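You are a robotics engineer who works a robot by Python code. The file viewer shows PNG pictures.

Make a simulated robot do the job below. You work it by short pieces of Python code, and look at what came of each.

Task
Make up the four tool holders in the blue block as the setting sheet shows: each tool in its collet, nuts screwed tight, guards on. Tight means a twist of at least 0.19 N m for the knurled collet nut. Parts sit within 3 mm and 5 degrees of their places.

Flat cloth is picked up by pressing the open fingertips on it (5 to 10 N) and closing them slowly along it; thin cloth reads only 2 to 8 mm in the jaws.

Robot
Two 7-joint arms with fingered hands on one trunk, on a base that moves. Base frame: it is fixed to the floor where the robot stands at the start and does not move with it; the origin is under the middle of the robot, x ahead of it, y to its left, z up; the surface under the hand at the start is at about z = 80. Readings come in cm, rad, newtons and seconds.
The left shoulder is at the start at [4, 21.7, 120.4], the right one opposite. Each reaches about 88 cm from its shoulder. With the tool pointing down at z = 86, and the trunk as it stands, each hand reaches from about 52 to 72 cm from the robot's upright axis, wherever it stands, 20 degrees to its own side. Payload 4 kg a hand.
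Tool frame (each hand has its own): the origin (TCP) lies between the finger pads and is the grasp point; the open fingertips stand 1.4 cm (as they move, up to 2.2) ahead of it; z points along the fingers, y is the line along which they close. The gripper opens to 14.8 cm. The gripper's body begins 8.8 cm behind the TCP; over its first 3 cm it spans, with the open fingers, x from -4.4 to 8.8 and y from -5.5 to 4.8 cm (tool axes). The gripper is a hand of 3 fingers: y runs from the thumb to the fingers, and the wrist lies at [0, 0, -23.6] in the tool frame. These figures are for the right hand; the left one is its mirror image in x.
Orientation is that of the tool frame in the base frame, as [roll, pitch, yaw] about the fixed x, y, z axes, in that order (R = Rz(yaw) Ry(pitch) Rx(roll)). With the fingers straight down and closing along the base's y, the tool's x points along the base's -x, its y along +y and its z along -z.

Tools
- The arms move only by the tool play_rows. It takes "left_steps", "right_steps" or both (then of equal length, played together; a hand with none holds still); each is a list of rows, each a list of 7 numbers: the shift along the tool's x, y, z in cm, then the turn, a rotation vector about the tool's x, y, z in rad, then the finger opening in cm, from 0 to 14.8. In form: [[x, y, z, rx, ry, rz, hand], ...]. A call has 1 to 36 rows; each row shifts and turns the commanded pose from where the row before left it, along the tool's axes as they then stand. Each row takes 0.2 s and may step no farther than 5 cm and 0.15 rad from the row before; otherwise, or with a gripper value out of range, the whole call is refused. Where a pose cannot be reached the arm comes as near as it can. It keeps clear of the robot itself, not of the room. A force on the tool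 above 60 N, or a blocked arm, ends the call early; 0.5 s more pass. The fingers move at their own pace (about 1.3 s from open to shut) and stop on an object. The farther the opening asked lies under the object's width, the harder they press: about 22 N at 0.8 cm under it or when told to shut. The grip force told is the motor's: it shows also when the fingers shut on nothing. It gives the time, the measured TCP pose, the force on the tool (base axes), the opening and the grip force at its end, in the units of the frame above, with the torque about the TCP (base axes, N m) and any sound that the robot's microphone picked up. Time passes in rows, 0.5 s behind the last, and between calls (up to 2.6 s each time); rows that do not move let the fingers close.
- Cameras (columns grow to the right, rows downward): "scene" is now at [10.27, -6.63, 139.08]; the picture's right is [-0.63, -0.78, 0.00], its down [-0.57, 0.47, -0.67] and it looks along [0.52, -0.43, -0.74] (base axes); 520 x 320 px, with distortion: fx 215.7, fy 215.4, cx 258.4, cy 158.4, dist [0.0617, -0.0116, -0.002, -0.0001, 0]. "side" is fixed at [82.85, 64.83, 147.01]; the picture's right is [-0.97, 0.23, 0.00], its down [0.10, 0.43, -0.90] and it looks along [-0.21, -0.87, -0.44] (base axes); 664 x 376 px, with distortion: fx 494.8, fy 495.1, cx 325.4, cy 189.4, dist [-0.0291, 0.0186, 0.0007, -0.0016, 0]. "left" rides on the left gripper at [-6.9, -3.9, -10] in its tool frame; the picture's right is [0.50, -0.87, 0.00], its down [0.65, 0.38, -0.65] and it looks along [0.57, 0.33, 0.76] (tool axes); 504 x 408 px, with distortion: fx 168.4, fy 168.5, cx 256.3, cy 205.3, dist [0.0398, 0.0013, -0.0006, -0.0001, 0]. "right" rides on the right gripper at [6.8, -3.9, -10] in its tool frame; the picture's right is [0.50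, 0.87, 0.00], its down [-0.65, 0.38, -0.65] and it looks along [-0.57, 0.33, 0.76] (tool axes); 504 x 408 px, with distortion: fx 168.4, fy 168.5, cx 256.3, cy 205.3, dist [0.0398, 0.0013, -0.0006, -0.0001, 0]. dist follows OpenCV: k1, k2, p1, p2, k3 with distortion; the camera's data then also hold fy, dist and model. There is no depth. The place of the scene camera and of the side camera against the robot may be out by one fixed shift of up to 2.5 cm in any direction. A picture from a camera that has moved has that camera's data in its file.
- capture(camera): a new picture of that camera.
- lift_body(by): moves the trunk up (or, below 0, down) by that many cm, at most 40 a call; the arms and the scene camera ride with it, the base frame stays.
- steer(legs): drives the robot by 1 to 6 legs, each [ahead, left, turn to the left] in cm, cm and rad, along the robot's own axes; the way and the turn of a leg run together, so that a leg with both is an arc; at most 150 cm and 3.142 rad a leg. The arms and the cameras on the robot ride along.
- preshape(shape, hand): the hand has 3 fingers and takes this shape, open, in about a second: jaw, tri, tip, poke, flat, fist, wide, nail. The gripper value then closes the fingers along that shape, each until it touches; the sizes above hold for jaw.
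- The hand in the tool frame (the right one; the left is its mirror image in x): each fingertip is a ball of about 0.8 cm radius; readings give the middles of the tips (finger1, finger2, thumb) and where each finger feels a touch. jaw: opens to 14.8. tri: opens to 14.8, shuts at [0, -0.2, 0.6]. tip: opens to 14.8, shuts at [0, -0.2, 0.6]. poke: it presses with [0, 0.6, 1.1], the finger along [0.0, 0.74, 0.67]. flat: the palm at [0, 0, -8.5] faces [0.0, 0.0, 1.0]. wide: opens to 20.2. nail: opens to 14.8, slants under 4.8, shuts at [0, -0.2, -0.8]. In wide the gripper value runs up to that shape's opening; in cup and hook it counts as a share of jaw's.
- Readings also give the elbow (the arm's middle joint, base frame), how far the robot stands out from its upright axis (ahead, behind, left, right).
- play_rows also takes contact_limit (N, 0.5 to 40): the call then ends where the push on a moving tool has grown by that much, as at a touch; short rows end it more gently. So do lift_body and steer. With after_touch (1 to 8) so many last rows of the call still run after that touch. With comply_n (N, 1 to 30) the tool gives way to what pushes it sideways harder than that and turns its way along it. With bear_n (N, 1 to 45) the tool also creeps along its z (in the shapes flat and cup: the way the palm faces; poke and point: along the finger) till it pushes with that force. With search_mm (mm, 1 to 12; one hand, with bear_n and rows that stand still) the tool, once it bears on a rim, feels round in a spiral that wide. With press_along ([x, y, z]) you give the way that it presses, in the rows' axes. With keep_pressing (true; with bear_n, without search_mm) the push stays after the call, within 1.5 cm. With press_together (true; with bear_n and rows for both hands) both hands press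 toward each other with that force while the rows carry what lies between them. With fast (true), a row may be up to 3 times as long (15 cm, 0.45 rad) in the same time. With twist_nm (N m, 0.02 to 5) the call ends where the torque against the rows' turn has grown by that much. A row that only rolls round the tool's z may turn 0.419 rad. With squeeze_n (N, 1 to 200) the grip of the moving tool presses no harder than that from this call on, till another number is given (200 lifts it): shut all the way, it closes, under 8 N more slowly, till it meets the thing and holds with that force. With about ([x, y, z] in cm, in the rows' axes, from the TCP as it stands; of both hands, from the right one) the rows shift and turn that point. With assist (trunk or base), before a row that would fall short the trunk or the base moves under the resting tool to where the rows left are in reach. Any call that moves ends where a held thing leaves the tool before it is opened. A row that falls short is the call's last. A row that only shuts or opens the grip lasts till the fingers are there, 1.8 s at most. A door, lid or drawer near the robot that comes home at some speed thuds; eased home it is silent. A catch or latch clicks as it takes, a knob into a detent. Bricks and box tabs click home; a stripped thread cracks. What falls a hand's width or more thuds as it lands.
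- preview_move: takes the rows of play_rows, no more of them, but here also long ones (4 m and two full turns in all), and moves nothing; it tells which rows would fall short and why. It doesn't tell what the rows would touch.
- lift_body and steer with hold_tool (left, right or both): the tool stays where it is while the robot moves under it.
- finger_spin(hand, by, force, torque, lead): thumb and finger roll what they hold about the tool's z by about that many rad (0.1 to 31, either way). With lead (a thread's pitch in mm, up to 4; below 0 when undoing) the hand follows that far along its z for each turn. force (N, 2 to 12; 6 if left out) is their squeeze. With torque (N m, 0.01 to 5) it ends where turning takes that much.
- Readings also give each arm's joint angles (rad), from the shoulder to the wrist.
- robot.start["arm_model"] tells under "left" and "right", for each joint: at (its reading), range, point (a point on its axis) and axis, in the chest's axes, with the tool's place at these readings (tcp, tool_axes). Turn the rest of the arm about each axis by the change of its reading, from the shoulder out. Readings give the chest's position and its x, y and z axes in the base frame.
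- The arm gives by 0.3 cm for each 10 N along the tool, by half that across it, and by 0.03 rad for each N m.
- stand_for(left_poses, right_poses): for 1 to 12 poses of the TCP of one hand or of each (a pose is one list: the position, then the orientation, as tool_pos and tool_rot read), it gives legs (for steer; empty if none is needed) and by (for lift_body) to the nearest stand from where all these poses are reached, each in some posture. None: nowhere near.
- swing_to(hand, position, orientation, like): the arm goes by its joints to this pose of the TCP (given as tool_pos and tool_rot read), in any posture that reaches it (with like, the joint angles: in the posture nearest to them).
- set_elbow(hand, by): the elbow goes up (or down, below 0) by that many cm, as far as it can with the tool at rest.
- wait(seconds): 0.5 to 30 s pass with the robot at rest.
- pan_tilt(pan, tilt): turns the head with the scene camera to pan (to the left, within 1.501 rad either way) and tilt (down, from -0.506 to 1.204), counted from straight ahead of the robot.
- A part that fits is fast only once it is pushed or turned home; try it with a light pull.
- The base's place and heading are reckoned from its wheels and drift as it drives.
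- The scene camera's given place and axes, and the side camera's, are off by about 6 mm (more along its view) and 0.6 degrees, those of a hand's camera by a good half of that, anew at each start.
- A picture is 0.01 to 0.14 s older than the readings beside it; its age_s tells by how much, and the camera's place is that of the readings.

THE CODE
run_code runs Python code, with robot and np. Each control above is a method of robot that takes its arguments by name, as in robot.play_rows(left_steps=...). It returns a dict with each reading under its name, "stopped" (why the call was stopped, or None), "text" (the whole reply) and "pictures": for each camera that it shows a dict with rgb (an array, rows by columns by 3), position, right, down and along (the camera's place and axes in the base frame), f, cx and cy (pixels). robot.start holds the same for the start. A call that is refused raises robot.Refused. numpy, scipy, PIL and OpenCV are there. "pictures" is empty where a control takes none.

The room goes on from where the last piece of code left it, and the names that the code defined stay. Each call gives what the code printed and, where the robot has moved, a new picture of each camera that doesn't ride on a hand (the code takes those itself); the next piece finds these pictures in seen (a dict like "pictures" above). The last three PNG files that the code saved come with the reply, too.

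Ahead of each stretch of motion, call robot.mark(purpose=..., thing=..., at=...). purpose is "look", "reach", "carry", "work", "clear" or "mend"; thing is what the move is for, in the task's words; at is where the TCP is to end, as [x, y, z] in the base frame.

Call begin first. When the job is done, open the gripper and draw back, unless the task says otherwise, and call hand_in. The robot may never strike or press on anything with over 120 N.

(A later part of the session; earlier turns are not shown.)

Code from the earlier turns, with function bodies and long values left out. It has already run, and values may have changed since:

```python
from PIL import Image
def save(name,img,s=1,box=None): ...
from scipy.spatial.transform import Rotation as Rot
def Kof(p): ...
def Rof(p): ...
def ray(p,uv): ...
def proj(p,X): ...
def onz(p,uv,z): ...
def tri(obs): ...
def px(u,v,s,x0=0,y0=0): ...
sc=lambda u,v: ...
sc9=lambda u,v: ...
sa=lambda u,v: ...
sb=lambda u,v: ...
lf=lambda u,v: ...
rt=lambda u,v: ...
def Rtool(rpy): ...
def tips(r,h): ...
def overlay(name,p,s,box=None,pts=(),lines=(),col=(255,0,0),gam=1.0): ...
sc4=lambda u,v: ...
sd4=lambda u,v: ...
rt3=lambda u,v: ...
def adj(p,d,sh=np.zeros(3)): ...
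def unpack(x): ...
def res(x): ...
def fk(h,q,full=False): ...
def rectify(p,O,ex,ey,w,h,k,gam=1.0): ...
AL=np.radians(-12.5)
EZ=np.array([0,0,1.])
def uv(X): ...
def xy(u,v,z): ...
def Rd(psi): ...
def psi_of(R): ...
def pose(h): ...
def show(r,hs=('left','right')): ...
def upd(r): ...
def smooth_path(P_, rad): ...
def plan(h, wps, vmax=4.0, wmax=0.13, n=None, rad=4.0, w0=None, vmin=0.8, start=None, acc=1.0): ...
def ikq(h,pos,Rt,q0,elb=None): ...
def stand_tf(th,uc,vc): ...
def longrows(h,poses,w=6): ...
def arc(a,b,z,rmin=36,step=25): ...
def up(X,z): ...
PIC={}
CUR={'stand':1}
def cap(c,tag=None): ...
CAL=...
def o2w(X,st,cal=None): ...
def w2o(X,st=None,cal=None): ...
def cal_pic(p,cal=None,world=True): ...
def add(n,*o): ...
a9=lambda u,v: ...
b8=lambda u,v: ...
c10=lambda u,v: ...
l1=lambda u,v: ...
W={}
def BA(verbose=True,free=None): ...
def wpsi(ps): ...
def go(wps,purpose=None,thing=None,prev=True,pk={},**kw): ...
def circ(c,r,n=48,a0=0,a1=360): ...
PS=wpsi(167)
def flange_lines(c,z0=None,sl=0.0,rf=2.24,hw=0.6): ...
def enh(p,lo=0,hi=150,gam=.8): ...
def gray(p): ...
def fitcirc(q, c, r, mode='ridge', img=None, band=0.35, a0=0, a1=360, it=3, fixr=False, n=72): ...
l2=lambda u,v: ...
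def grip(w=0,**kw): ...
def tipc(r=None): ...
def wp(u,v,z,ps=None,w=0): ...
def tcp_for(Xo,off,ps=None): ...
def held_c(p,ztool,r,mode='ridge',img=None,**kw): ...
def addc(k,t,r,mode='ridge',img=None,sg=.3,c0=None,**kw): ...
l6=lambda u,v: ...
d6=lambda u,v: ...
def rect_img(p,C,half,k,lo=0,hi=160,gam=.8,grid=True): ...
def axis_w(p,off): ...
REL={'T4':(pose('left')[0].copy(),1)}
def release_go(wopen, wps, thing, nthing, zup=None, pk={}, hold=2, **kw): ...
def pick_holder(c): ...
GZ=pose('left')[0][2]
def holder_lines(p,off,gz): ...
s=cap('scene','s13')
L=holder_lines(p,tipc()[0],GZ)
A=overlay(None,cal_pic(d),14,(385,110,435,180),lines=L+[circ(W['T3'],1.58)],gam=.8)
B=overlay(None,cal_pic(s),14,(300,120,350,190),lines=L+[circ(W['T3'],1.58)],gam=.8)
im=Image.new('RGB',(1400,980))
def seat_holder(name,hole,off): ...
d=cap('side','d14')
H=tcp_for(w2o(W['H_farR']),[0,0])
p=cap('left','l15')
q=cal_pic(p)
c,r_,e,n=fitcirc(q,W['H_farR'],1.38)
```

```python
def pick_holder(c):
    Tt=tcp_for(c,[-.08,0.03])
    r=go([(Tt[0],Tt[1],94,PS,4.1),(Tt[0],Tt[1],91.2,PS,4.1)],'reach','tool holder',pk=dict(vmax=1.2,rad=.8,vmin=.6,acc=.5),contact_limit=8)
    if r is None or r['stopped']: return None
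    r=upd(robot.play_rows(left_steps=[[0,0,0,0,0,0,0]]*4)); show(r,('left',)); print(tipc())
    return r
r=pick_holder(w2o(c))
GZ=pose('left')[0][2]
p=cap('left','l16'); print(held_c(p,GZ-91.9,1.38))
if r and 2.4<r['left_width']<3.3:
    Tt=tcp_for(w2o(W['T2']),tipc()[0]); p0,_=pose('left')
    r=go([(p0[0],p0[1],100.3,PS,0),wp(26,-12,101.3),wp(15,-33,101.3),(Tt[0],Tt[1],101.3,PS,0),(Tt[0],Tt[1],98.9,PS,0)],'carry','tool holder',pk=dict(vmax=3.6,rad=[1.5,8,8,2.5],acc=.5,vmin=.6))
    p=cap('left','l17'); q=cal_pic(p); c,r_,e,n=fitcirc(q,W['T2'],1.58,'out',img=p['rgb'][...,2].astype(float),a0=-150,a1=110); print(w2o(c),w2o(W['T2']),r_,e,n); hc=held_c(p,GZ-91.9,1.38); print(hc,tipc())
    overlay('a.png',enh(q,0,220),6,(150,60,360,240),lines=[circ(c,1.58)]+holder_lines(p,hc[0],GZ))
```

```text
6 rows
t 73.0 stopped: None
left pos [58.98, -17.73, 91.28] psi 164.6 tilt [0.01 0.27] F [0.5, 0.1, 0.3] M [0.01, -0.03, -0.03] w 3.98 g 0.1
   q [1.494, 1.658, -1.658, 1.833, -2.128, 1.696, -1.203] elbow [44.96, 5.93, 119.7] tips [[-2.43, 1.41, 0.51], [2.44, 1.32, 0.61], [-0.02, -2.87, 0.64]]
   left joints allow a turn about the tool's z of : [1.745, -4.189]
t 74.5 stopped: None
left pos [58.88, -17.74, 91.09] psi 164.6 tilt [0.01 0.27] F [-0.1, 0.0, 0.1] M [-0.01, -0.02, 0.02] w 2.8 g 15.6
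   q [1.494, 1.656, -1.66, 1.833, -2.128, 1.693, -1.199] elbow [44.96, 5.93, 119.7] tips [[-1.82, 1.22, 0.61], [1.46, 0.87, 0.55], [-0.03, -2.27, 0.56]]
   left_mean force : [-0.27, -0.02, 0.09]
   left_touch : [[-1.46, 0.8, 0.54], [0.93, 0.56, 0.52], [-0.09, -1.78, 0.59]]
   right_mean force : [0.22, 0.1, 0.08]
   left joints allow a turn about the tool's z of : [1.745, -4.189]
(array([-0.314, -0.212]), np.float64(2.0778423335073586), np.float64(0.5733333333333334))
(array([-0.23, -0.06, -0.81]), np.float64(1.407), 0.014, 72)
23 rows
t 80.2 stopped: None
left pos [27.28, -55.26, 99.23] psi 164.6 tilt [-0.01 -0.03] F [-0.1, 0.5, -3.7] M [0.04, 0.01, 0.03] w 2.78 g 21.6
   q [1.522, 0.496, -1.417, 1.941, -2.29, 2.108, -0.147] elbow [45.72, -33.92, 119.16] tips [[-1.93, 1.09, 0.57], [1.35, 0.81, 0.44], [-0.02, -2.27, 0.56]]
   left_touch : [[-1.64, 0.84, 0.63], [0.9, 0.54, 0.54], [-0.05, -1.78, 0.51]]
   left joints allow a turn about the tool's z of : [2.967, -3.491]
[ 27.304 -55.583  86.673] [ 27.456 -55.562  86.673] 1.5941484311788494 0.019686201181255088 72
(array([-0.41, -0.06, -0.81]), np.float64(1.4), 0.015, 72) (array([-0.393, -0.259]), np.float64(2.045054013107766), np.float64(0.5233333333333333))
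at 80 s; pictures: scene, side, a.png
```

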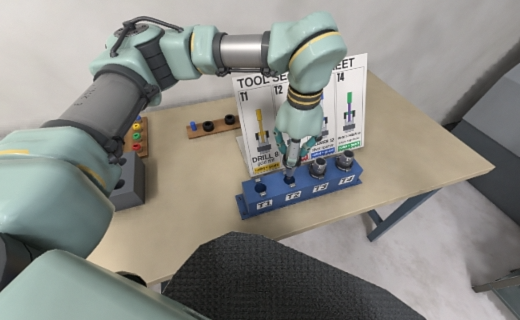

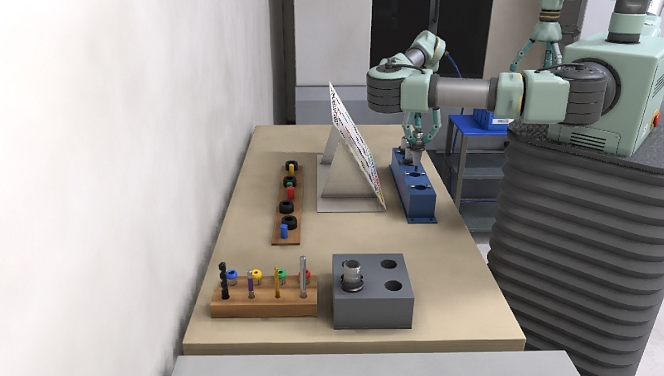

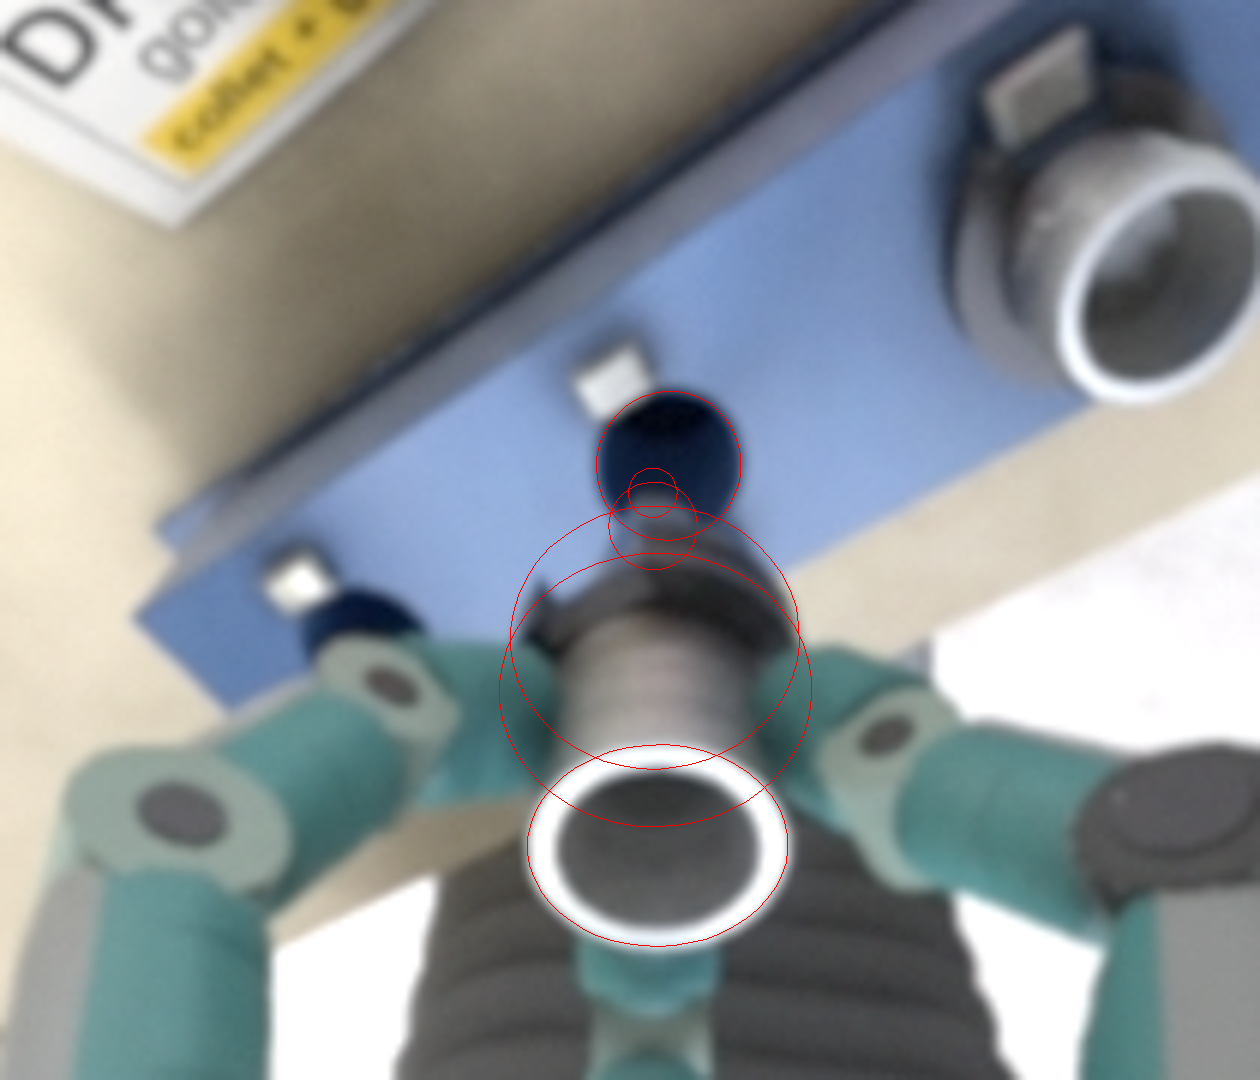

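```python
r=seat_holder('T2',w2o(c)+np.array([-.05,-.05,0]),[-.28,-.05])
p=cap('left','l18'); print(held_c(p,-.75,1.38),tipc())
overlay('a.png',enh(cal_pic(p),0,200),8,(205,110,315,230))
```

```text
10 rows
t 83.9 stopped: None
left pos [26.95, -55.37, 92.13] psi 164.6 tilt [-0.01 -0.03] F [0.7, 0.9, -3.3] M [0.05, -0.02, 0.0] w 2.8 g 22.1
   q [1.391, 0.487, -1.48, 1.923, -2.382, 1.995, -0.098] elbow [45.32, -33.93, 114.73] tips [[-1.93, 1.09, 0.57], [1.39, 0.81, 0.51], [-0.02, -2.27, 0.56]]
   left_touch : [[-1.55, 0.82, 0.64], [0.88, 0.52, 0.46], [-0.14, -1.84, 0.45]]
   left joints allow a turn about the tool's z of : [3.142, -3.491]
target [ 26.998 -55.511  86.673]
t 86.3 stopped: None
left pos [27.02, -55.47, 91.18] psi 164.6 tilt [ 0.1 -0.3] F [2.7, 2.2, 4.4] M [0.03, -0.07, 0.03] w 2.83 g 21.9
   q [1.375, 0.485, -1.489, 1.915, -2.395, 1.977, -0.096] elbow [44.92, -34.23, 114.01] tips [[-1.93, 1.09, 0.57], [1.39, 0.81, 0.51], [-0.02, -2.2, 0.54]]
   left_mean force : [1.98, 1.36, 2.34]
   left_touch : [[-1.63, 0.79, 0.52], [0.89, 0.65, 0.46], [-0.06, -1.75, 0.57]]
   right_mean force : [0.14, 0.18, -0.1]
   left joints allow a turn about the tool's z of : [3.142, -3.491]
(array([-0.21, -0.01, -0.75]), np.float64(1.396), 0.001, 72) (array([-0.367, -0.202]), np.float64(2.027814592663344), np.float64(0.54))
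at 86 s; pictures: scene, side, a.png
```

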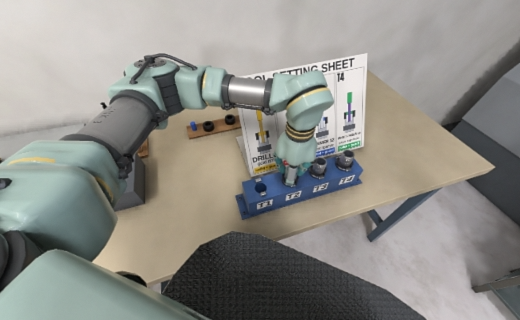

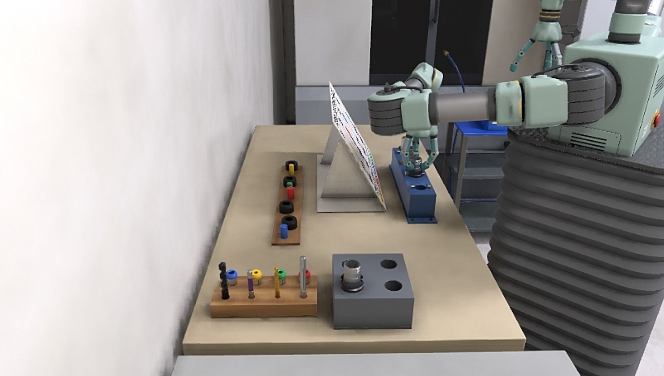

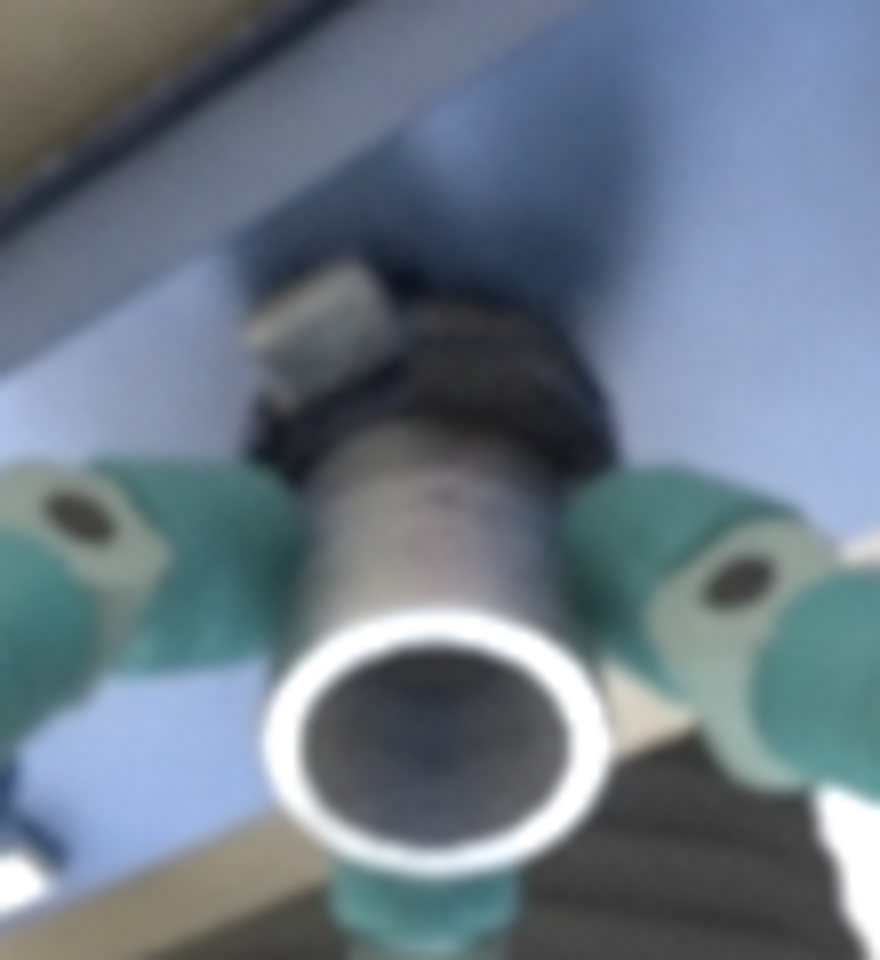

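```python
REL['T2']=(pose('left')[0].copy(),1)
H=tcp_for(w2o(W['H_farL']),[0,0])
r=release_go(4.3,[wp(17,-30,99.5,w=4.3),(H[0],H[1],99.5,PS,4.3),(H[0],H[1],96.8,PS,4.3)],'tool holder','tool holder',zup=99,pk=dict(vmax=4.2,rad=[3,8,3]))
p=cap('left','l19')
q=cal_pic(p); c,r_,e,n=fitcirc(q,W['H_farL'],1.38); print(w2o(c),w2o(W['H_farL']),r_,e,n)
overlay('a.png',enh(q,0,220),3,None)
Image.fromarray(np.hstack([rect_img(p,c-EZ*dz,3.2,110,10,150) for dz in [3.4]])).save('c.png')
```

```text
opened [ 26.97 -55.46  91.23] 4.29 [0.3, 0.0, -0.8]
20 rows
t 94.0 stopped: None
left pos [61.17, -11.0, 96.17] psi 164.6 tilt [-0.11 -0.18] F [0.1, 0.1, -0.4] M [-0.01, -0.02, 0.02] w 4.35 g 0.0
   q [1.475, 1.784, -1.513, 1.744, -2.142, 1.852, -1.492] elbow [42.5, 9.86, 120.98] tips [[-2.62, 1.5, 0.58], [2.47, 1.5, 0.53], [0.03, -2.91, 0.55]]
   left joints allow a turn about the tool's z of : [1.571, -4.887]
[ 61.001 -10.789  91.891] [ 60.953 -11.039  91.891] 1.40553081698681 0.0010393080804413832 71
at 94 s; pictures: scene, side, a.png, c.png
```

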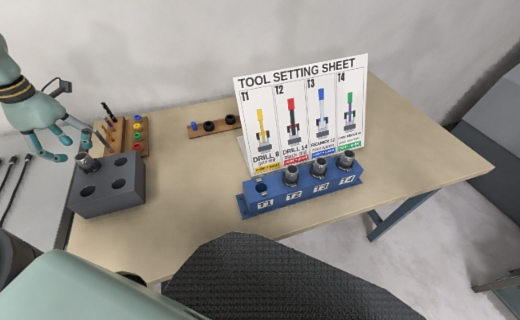

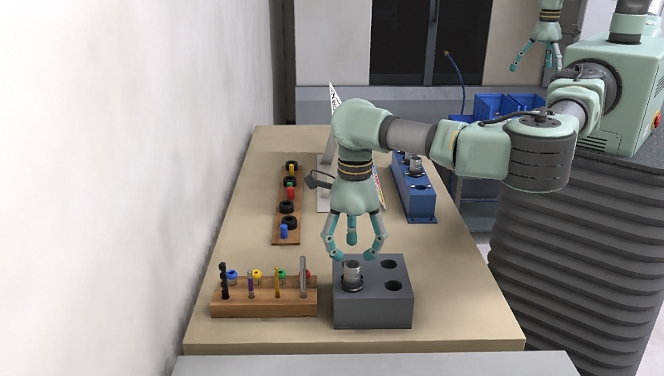

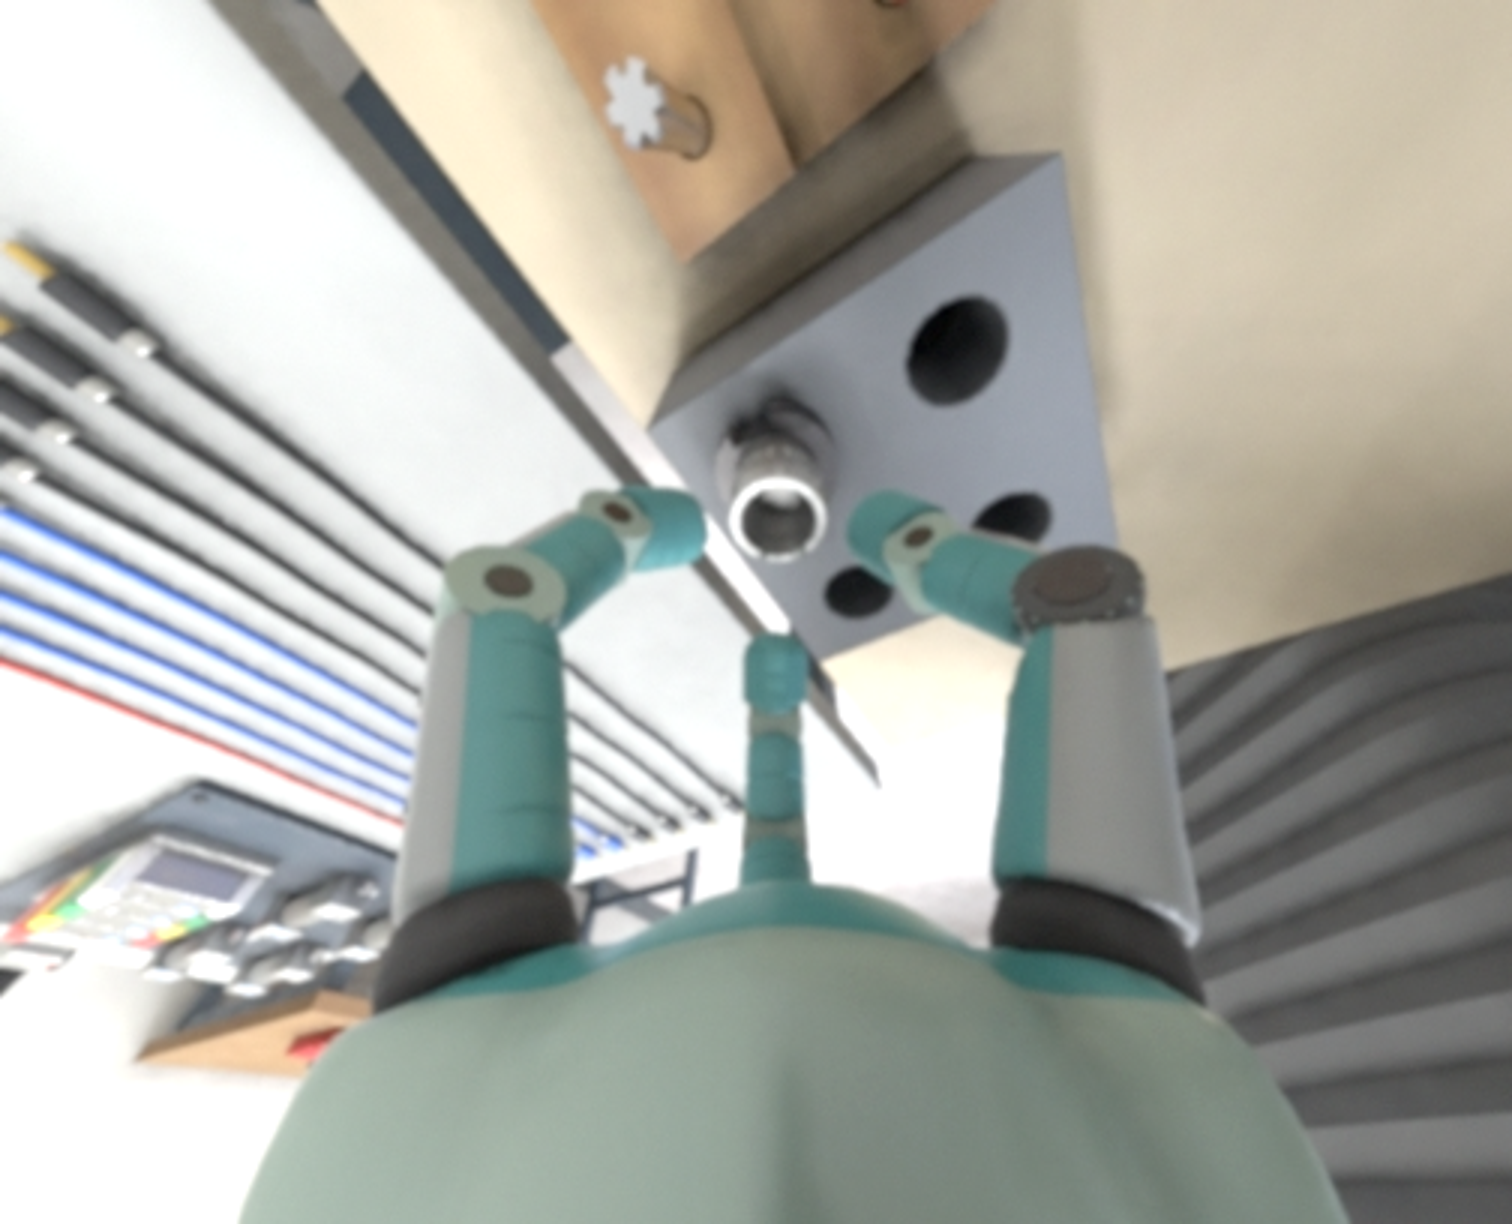

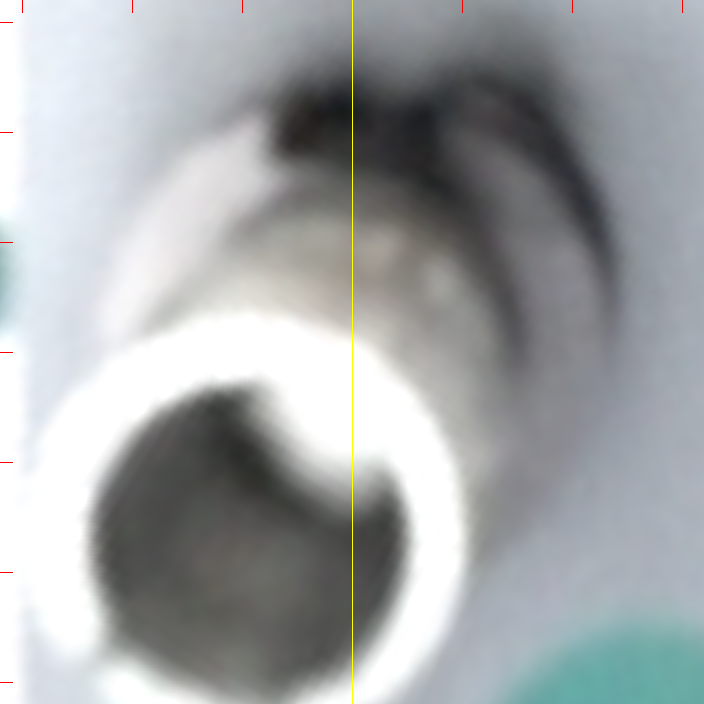

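```python
r=pick_holder(w2o(c))
GZ=pose('left')[0][2]
p=cap('left','l20'); print(held_c(p,GZ-91.9,1.38))
if r and 2.4<r['left_width']<3.3:
    Tt=tcp_for(w2o(W['T1']),tipc()[0]); p0,_=pose('left')
    r=go([(p0[0],p0[1],100.3,PS,0),wp(27,-6,101.2),wp(17,-27,101.2),(Tt[0],Tt[1],101.2,PS,0),(Tt[0],Tt[1],98.9,PS,0)],'carry','tool holder',pk=dict(vmax=3.6,rad=[1.5,8,8,2.5],acc=.5,vmin=.6))
    p=cap('left','l21'); q=cal_pic(p); c,r_,e,n=fitcirc(q,W['T1'],1.58,'out',img=p['rgb'][...,2].astype(float),a0=-150,a1=110); print(w2o(c),w2o(W['T1']),r_,e,n); hc=held_c(p,GZ-91.9,1.38); print(hc,tipc())
    overlay('a.png',enh(q,0,220),6,(150,60,360,240),lines=[circ(c,1.58)]+holder_lines(p,hc[0],GZ))
```

```text
6 rows
t 96.5 stopped: None
left pos [60.86, -10.7, 90.97] psi 164.6 tilt [-0.11 -0.18] F [0.9, -0.1, -0.4] M [0.02, 0.01, -0.04] w 4.02 g 0.0
   q [1.445, 1.777, -1.656, 1.742, -2.063, 1.625, -1.386] elbow [42.24, 9.46, 120.69] tips [[-2.4, 1.4, 0.61], [2.4, 1.41, 0.66], [0.03, -2.91, 0.55]]
   left joints allow a turn about the tool's z of : [1.571, -4.887]
t 98.4 stopped: None
left pos [60.85, -10.69, 90.92] psi 164.6 tilt [-0.11 -0.18] F [-0.2, 0.6, -0.5] M [0.01, -0.02, 0.0] w 2.7 g 18.2
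   q [1.445, 1.777, -1.658, 1.744, -2.063, 1.621, -1.384] elbow [42.51, 9.35, 120.77] tips [[-1.87, 1.21, 0.53], [1.41, 0.82, 0.63], [-0.05, -2.31, 0.6]]
   left_mean force : [-0.16, 0.03, 0.38]
   left_touch : [[-1.51, 0.78, 0.66], [1.04, 0.64, 0.56], [-0.07, -1.82, 0.59]]
   right_mean force : [0.17, -0.3, 0.02]
   left joints allow a turn about the tool's z of : [1.571, -4.887]
(array([-0.38, -0.25]), np.float64(2.085992860759505), np.float64(0.5866666666666668))
(array([-0.1 , -0.12, -0.98]), np.float64(1.431), 0.015, 70)
23 rows
t 104.4 stopped: None
left pos [29.14, -47.46, 98.95] psi 164.6 tilt [0.2  0.28] F [-0.1, 0.4, -3.9] M [0.0, -0.01, 0.01] w 2.73 g 21.7
   q [1.468, 0.679, -1.36, 2.192, -2.307, 2.166, -0.113] elbow [48.92, -27.97, 118.08] tips [[-1.91, 1.09, 0.65], [1.3, 0.74, 0.49], [-0.05, -2.31, 0.6]]
   left_touch : [[-1.57, 0.77, 0.56], [0.92, 0.49, 0.51], [-0.1, -1.85, 0.57]]
   left joints allow a turn about the tool's z of : [3.142, -3.491]
[ 29.288 -47.257  86.672] [ 29.647 -47.375  86.672] 1.6023139393290347 0.01958768790747927 72
(array([-0.37, -0.24, -0.98]), np.float64(1.406), 0.016, 67) (array([-0.439, -0.314]), np.float64(2.033509590846988), np.float64(0.5800000000000001))
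at 104 s; pictures: scene, side, a.png
```

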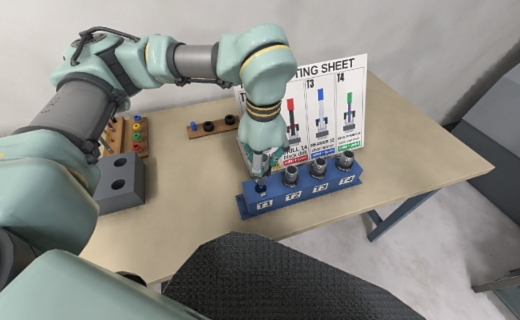

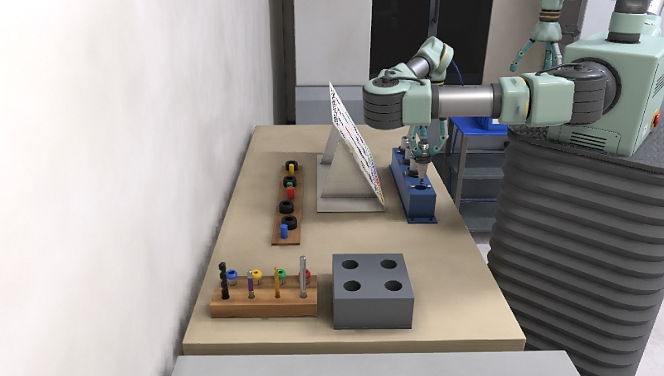

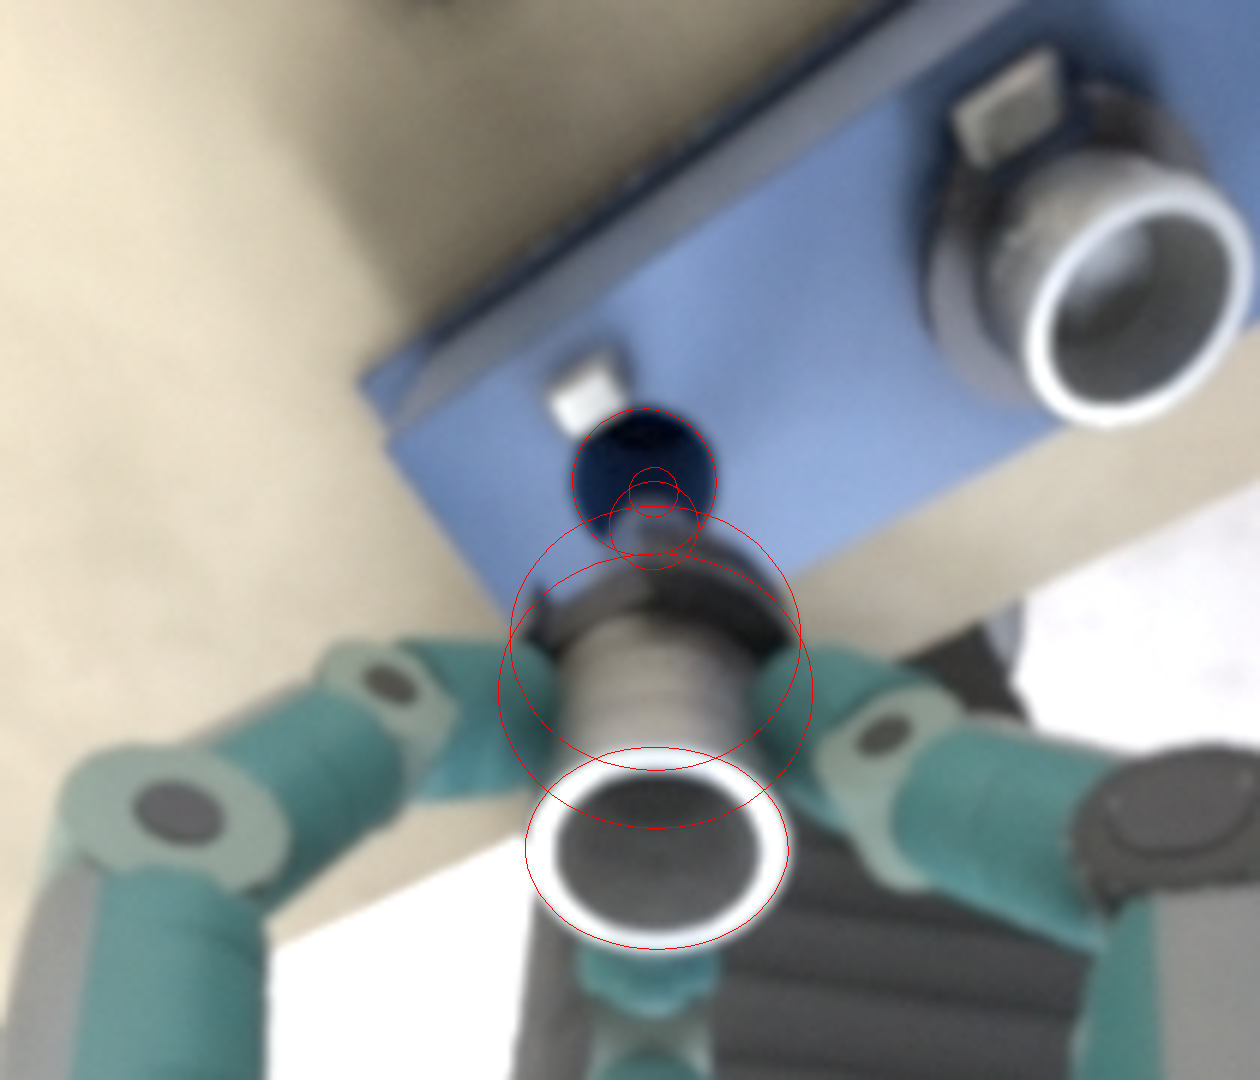

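```python
r=seat_holder('T1',w2o(c),[-.28,-.15])
p=cap('left','l22'); print(held_c(p,-.9,1.38),tipc())
overlay('a.png',enh(cal_pic(p),0,200),8,(205,110,315,230))
```

```text
9 rows
t 108.0 stopped: None
left pos [29.14, -47.02, 91.93] psi 164.6 tilt [-0.18 -0.22] F [-0.1, -1.2, -4.6] M [-0.05, 0.0, -0.01] w 2.76 g 21.9
   q [1.321, 0.703, -1.429, 2.206, -2.428, 2.042, -0.066] elbow [48.59, -26.45, 113.77] tips [[-1.91, 1.09, 0.65], [1.46, 0.71, 0.48], [0.05, -2.35, 0.45]]
   left_touch : [[-1.56, 0.73, 0.59], [0.93, 0.55, 0.43], [-0.15, -1.71, 0.5]]
   left joints allow a turn about the tool's z of : [3.316, -3.491]
target [ 29.058 -47.038  86.672]
t 110.4 stopped: None
left pos [29.11, -47.21, 90.92] psi 164.8 tilt [ 0.12 -0.42] F [1.7, -2.4, 6.1] M [0.02, -0.08, 0.04] w 2.93 g 21.8
   q [1.304, 0.7, -1.44, 2.199, -2.447, 2.026, -0.061] elbow [48.61, -26.57, 113.09] tips [[-1.85, 1.09, 0.49], [1.43, 0.67, 0.57], [0.05, -2.35, 0.45]]
   left_mean force : [1.52, -2.76, 1.66]
   left_touch : [[-1.59, 0.77, 0.5], [0.92, 0.54, 0.48], [-0.14, -1.8, 0.51]]
   right_mean force : [0.04, -0.1, -0.13]
   left joints allow a turn about the tool's z of : [3.316, -3.491]
(array([ 0.02,  0.03, -0.9 ]), np.float64(1.438), 0.0, 72) (array([-0.366, -0.335]), np.float64(2.0575876270322886), np.float64(0.5033333333333333))
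at 110 s; pictures: scene, side, a.png
```

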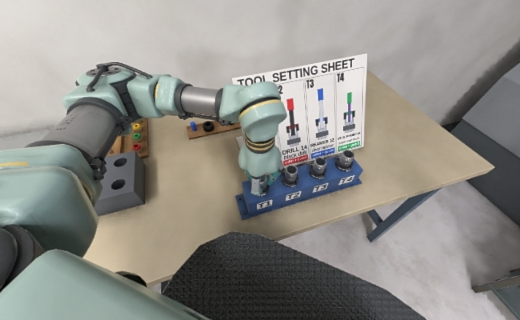

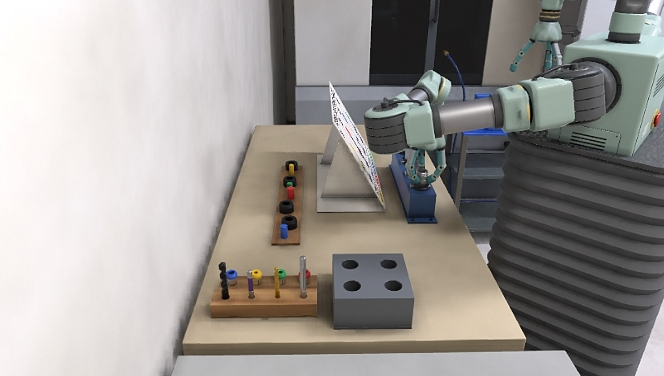

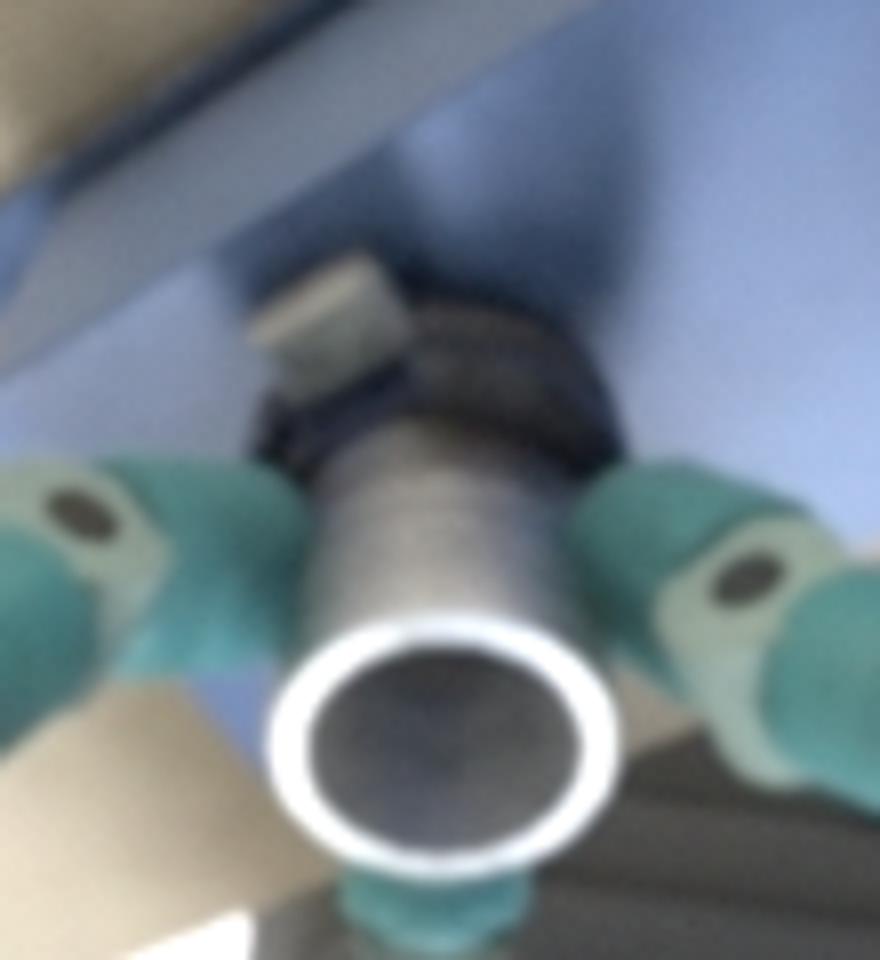

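```python
REL['T1']=(pose('left')[0].copy(),1)
r=release_go(4.3,[wp(16,-28,100,w=4),wp(41.5,-5.1,100.5,w=3.6)],'tool holder','collet',zup=99.5,pk=dict(vmax=4.2,rad=[3,8]))
p=cap('left','l23'); d=cap('side','d23'); s=cap('scene','s23')
overlay('a.png',cal_pic(p),3,None,pts=[W[k] for k in ['cred','cgreen','cyellow','cblue','treamer','tgold','tviolet','tblack','bgold']],gam=.8)
Bc=o2w([-5.64,-23.51,0],1); hd=-0.977+CAL['st'][1][2]; print(uv(Bc),np.degrees(AL-hd))
q=cal_pic(PIC['d13'])
for u_,v_ in [(508,131),(503,165),(497,200),(488,255)]:
    o,dd=ray(q,(u_,v_)); n_=np.array([-dd[1],dd[0]]); n_/=np.linalg.norm(n_)
    if n_[0]<0: n_=-n_
    th=np.degrees(np.arctan2(n_[1],n_[0])-hd); print(th,(o[:2]-Bc[:2])@n_,11.8*np.cos(np.radians(th))+6.7*np.sin(np.radians(th))+9.5)
overlay('b.png',cal_pic(s),9,(225,120,380,225))
```

```text
opened [ 29.06 -47.23  90.97] 4.37 [-0.2, -0.6, -0.1]
17 rows
t 117.5 stopped: None
left pos [67.46, -22.47, 99.9] psi 164.8 tilt [-0.04  0.28] F [-0.8, 0.8, 0.2] M [0.01, 0.03, -0.01] w 3.7 g 0.0
   q [1.562, 1.422, -1.454, 1.407, -2.293, 2.07, -1.578] elbow [48.65, -1.43, 121.0] tips [[-2.3, 1.37, 0.56], [2.25, 1.29, 0.62], [-0.05, -2.65, 0.59]]
   left joints allow a turn about the tool's z of : [1.396, -4.712]
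[-29.015 -24.618   0.   ] 41.04149297991112
19.114665888391116 22.532349174047237 22.843388887110166
19.020278385575335 22.32891834642721 22.83930742117186
19.0084964494995 22.30352079338937 22.838795409858406
18.92369273797556 22.1206871910638 22.83509342893937
at 118 s; pictures: scene, side, a.png, b.png
```

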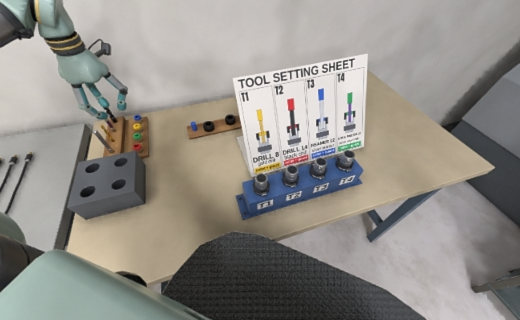

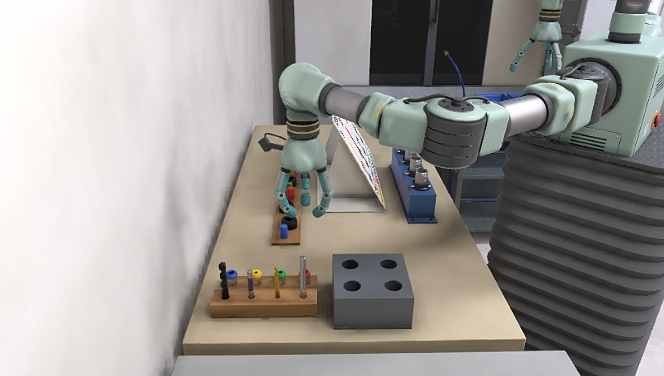

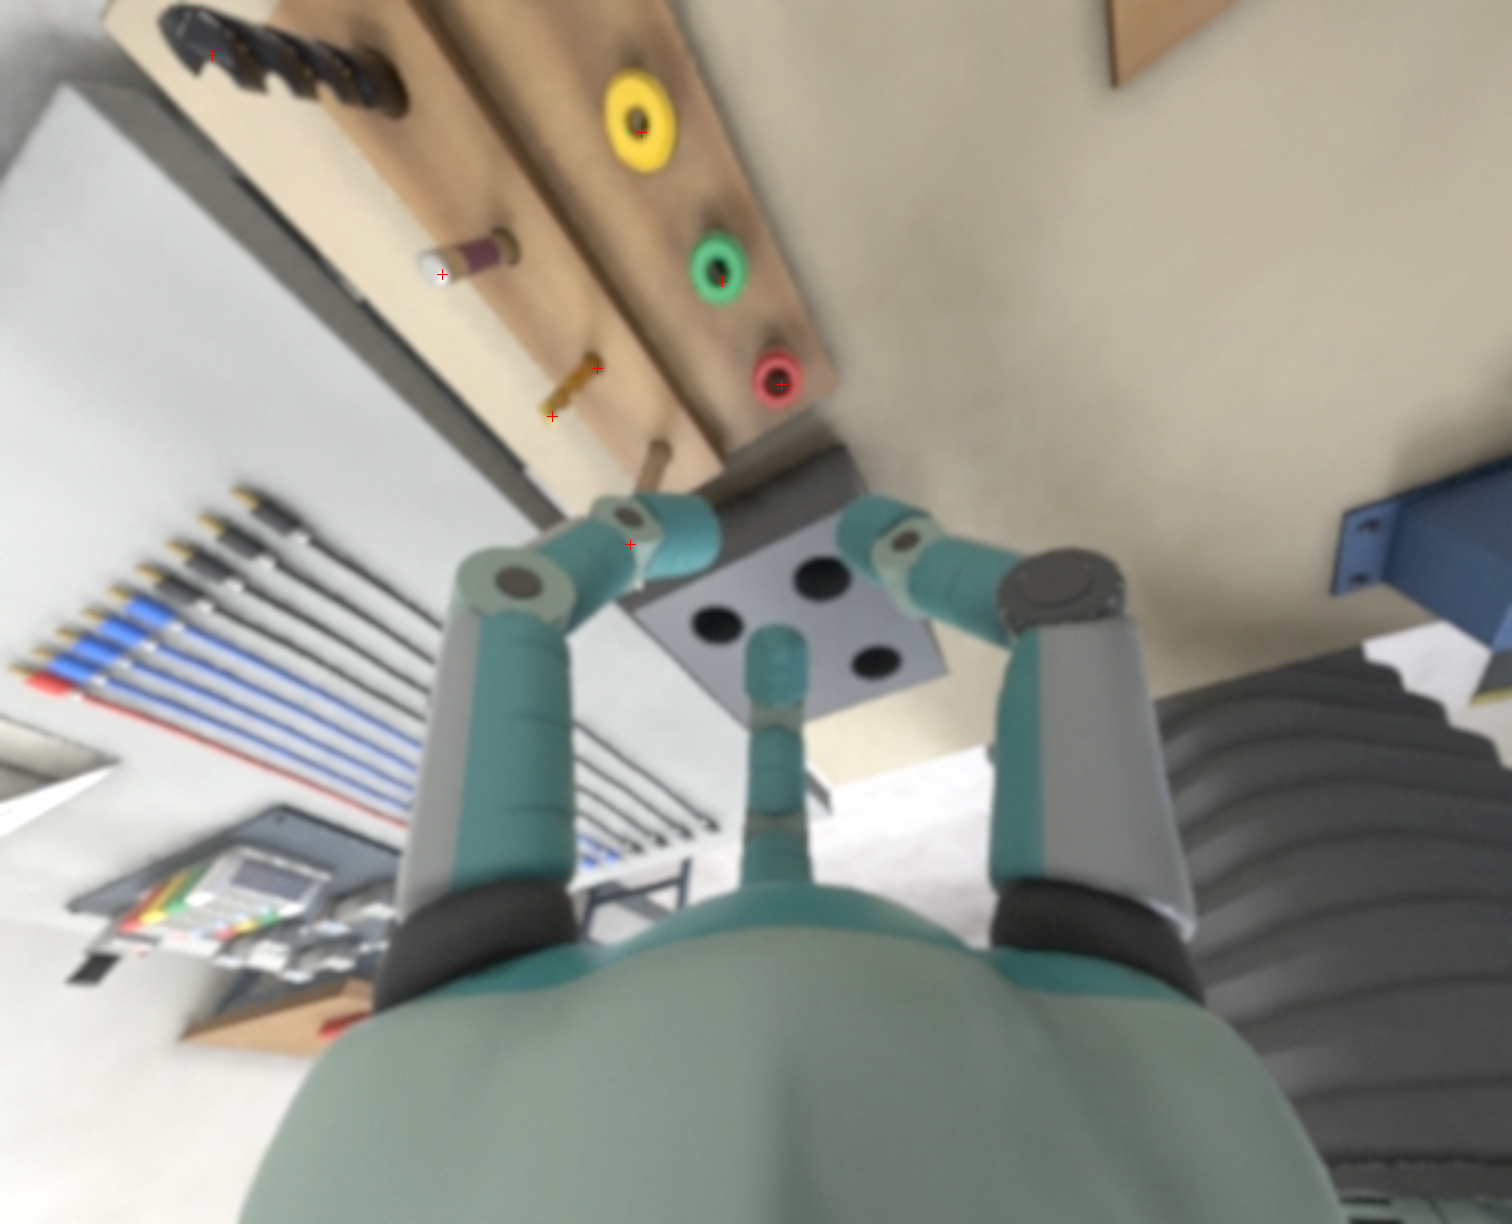

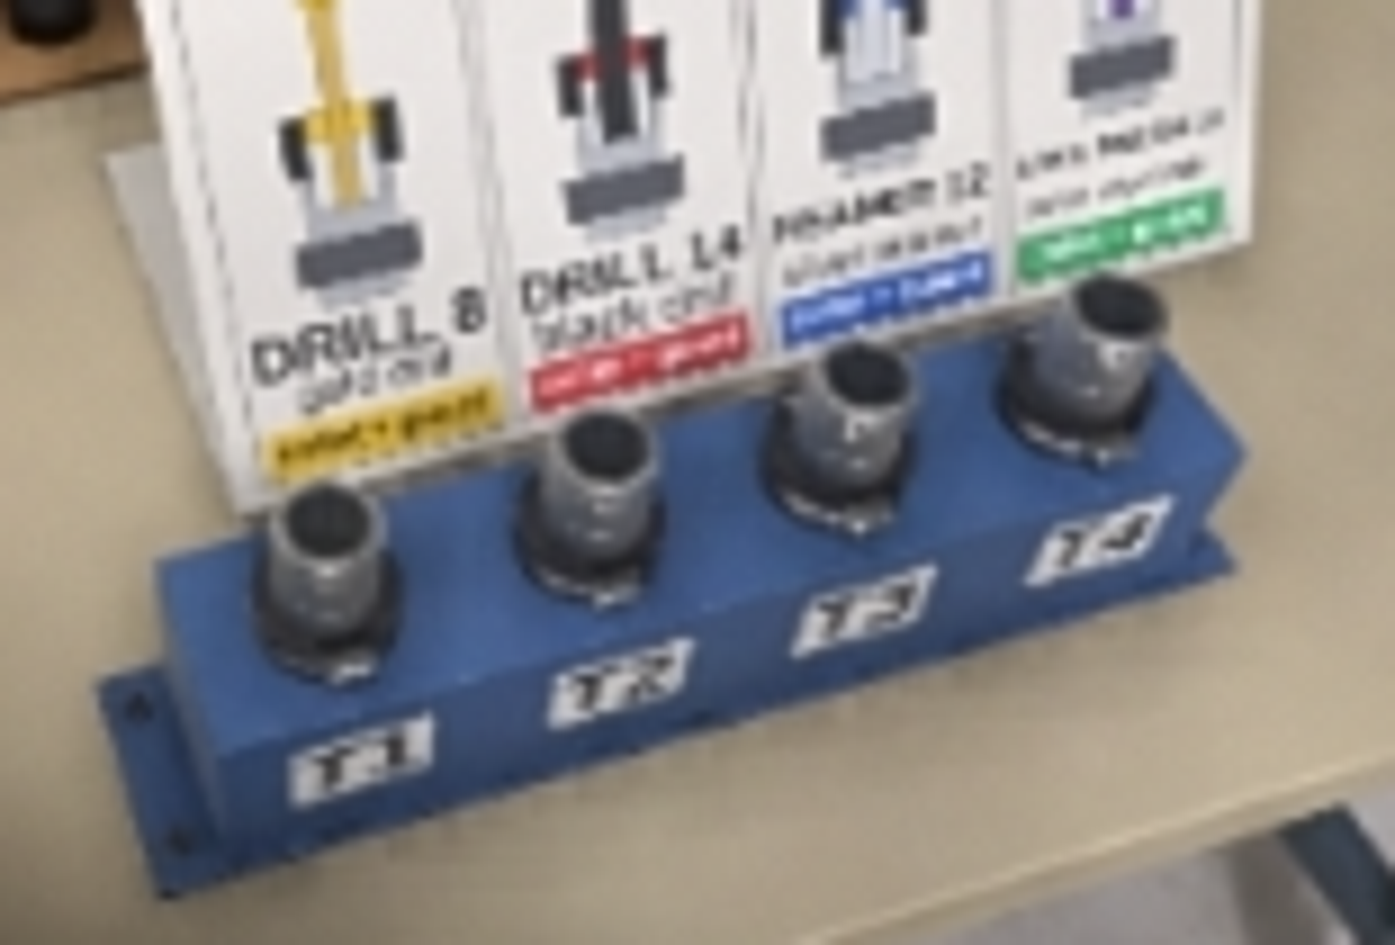

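```python
robot.mark(purpose='reach',thing='collet',at=[float(a) for a in pose('left')[0]])
pw=o2w(pose('left')[0],1); psw=psi_of(pose('left')[1])+np.degrees(CAL['st'][1][2])
r=upd(robot.steer(legs=[[0,0,float(np.radians(-23))],[-7.2,8.2,0]],hold_tool='left')); show(r,('left',)); print(r['robot x, y, heading'],r['chest position'])
# first guess of the new drift: the hand stayed put
p0,R0=pose('left'); yaw=np.radians(psw-psi_of(R0)); t=pw-Rot.from_euler('z',yaw).as_matrix()@p0
CAL['st'][2]=np.array([t[0],t[1],yaw]); CUR['stand']=2; print(CAL['st'])
p=cap('left','l24'); d=cap('side','d24'); s=cap('scene','s24')
overlay('a.png',cal_pic(p),3,None,pts=[W[k] for k in ['cred','cgreen','cyellow','cblue','treamer','tgold','tviolet','tblack','bgold','greyNRtop']],gam=.8)
overlay('b.png',cal_pic(s),3,None,pts=[W[k] for k in ['sheetTL','sheetTR','sheetBL','blkFR','blkBL','blkFL','gblue','nut1','nut2','blockcornerbottom','blockcornerbottom2']])
```

```text
t 123.7 stopped: None
left pos [67.54, -23.74, 99.94] psi 164.1 tilt [-0.12  0.43] F [1.2, 0.2, -0.3] M [-0.03, -0.03, 0.03] w 3.7 g 0.0
   q [1.618, 1.934, -1.484, 1.799, -2.283, 2.114, -1.323] elbow [55.92, 1.58, 120.07] tips [[-2.3, 1.37, 0.56], [2.25, 1.29, 0.62], [-0.05, -2.65, 0.59]]
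[1.07, -15.64, -1.377] [1.37, -15.37, 120.04]
{0: array([0., 0., 0.]), 1: array([-1.   , -0.237,  0.043]), 2: array([-1.399,  0.136,  0.056])}
at 124 s; pictures: scene, side, a.png, b.png
```

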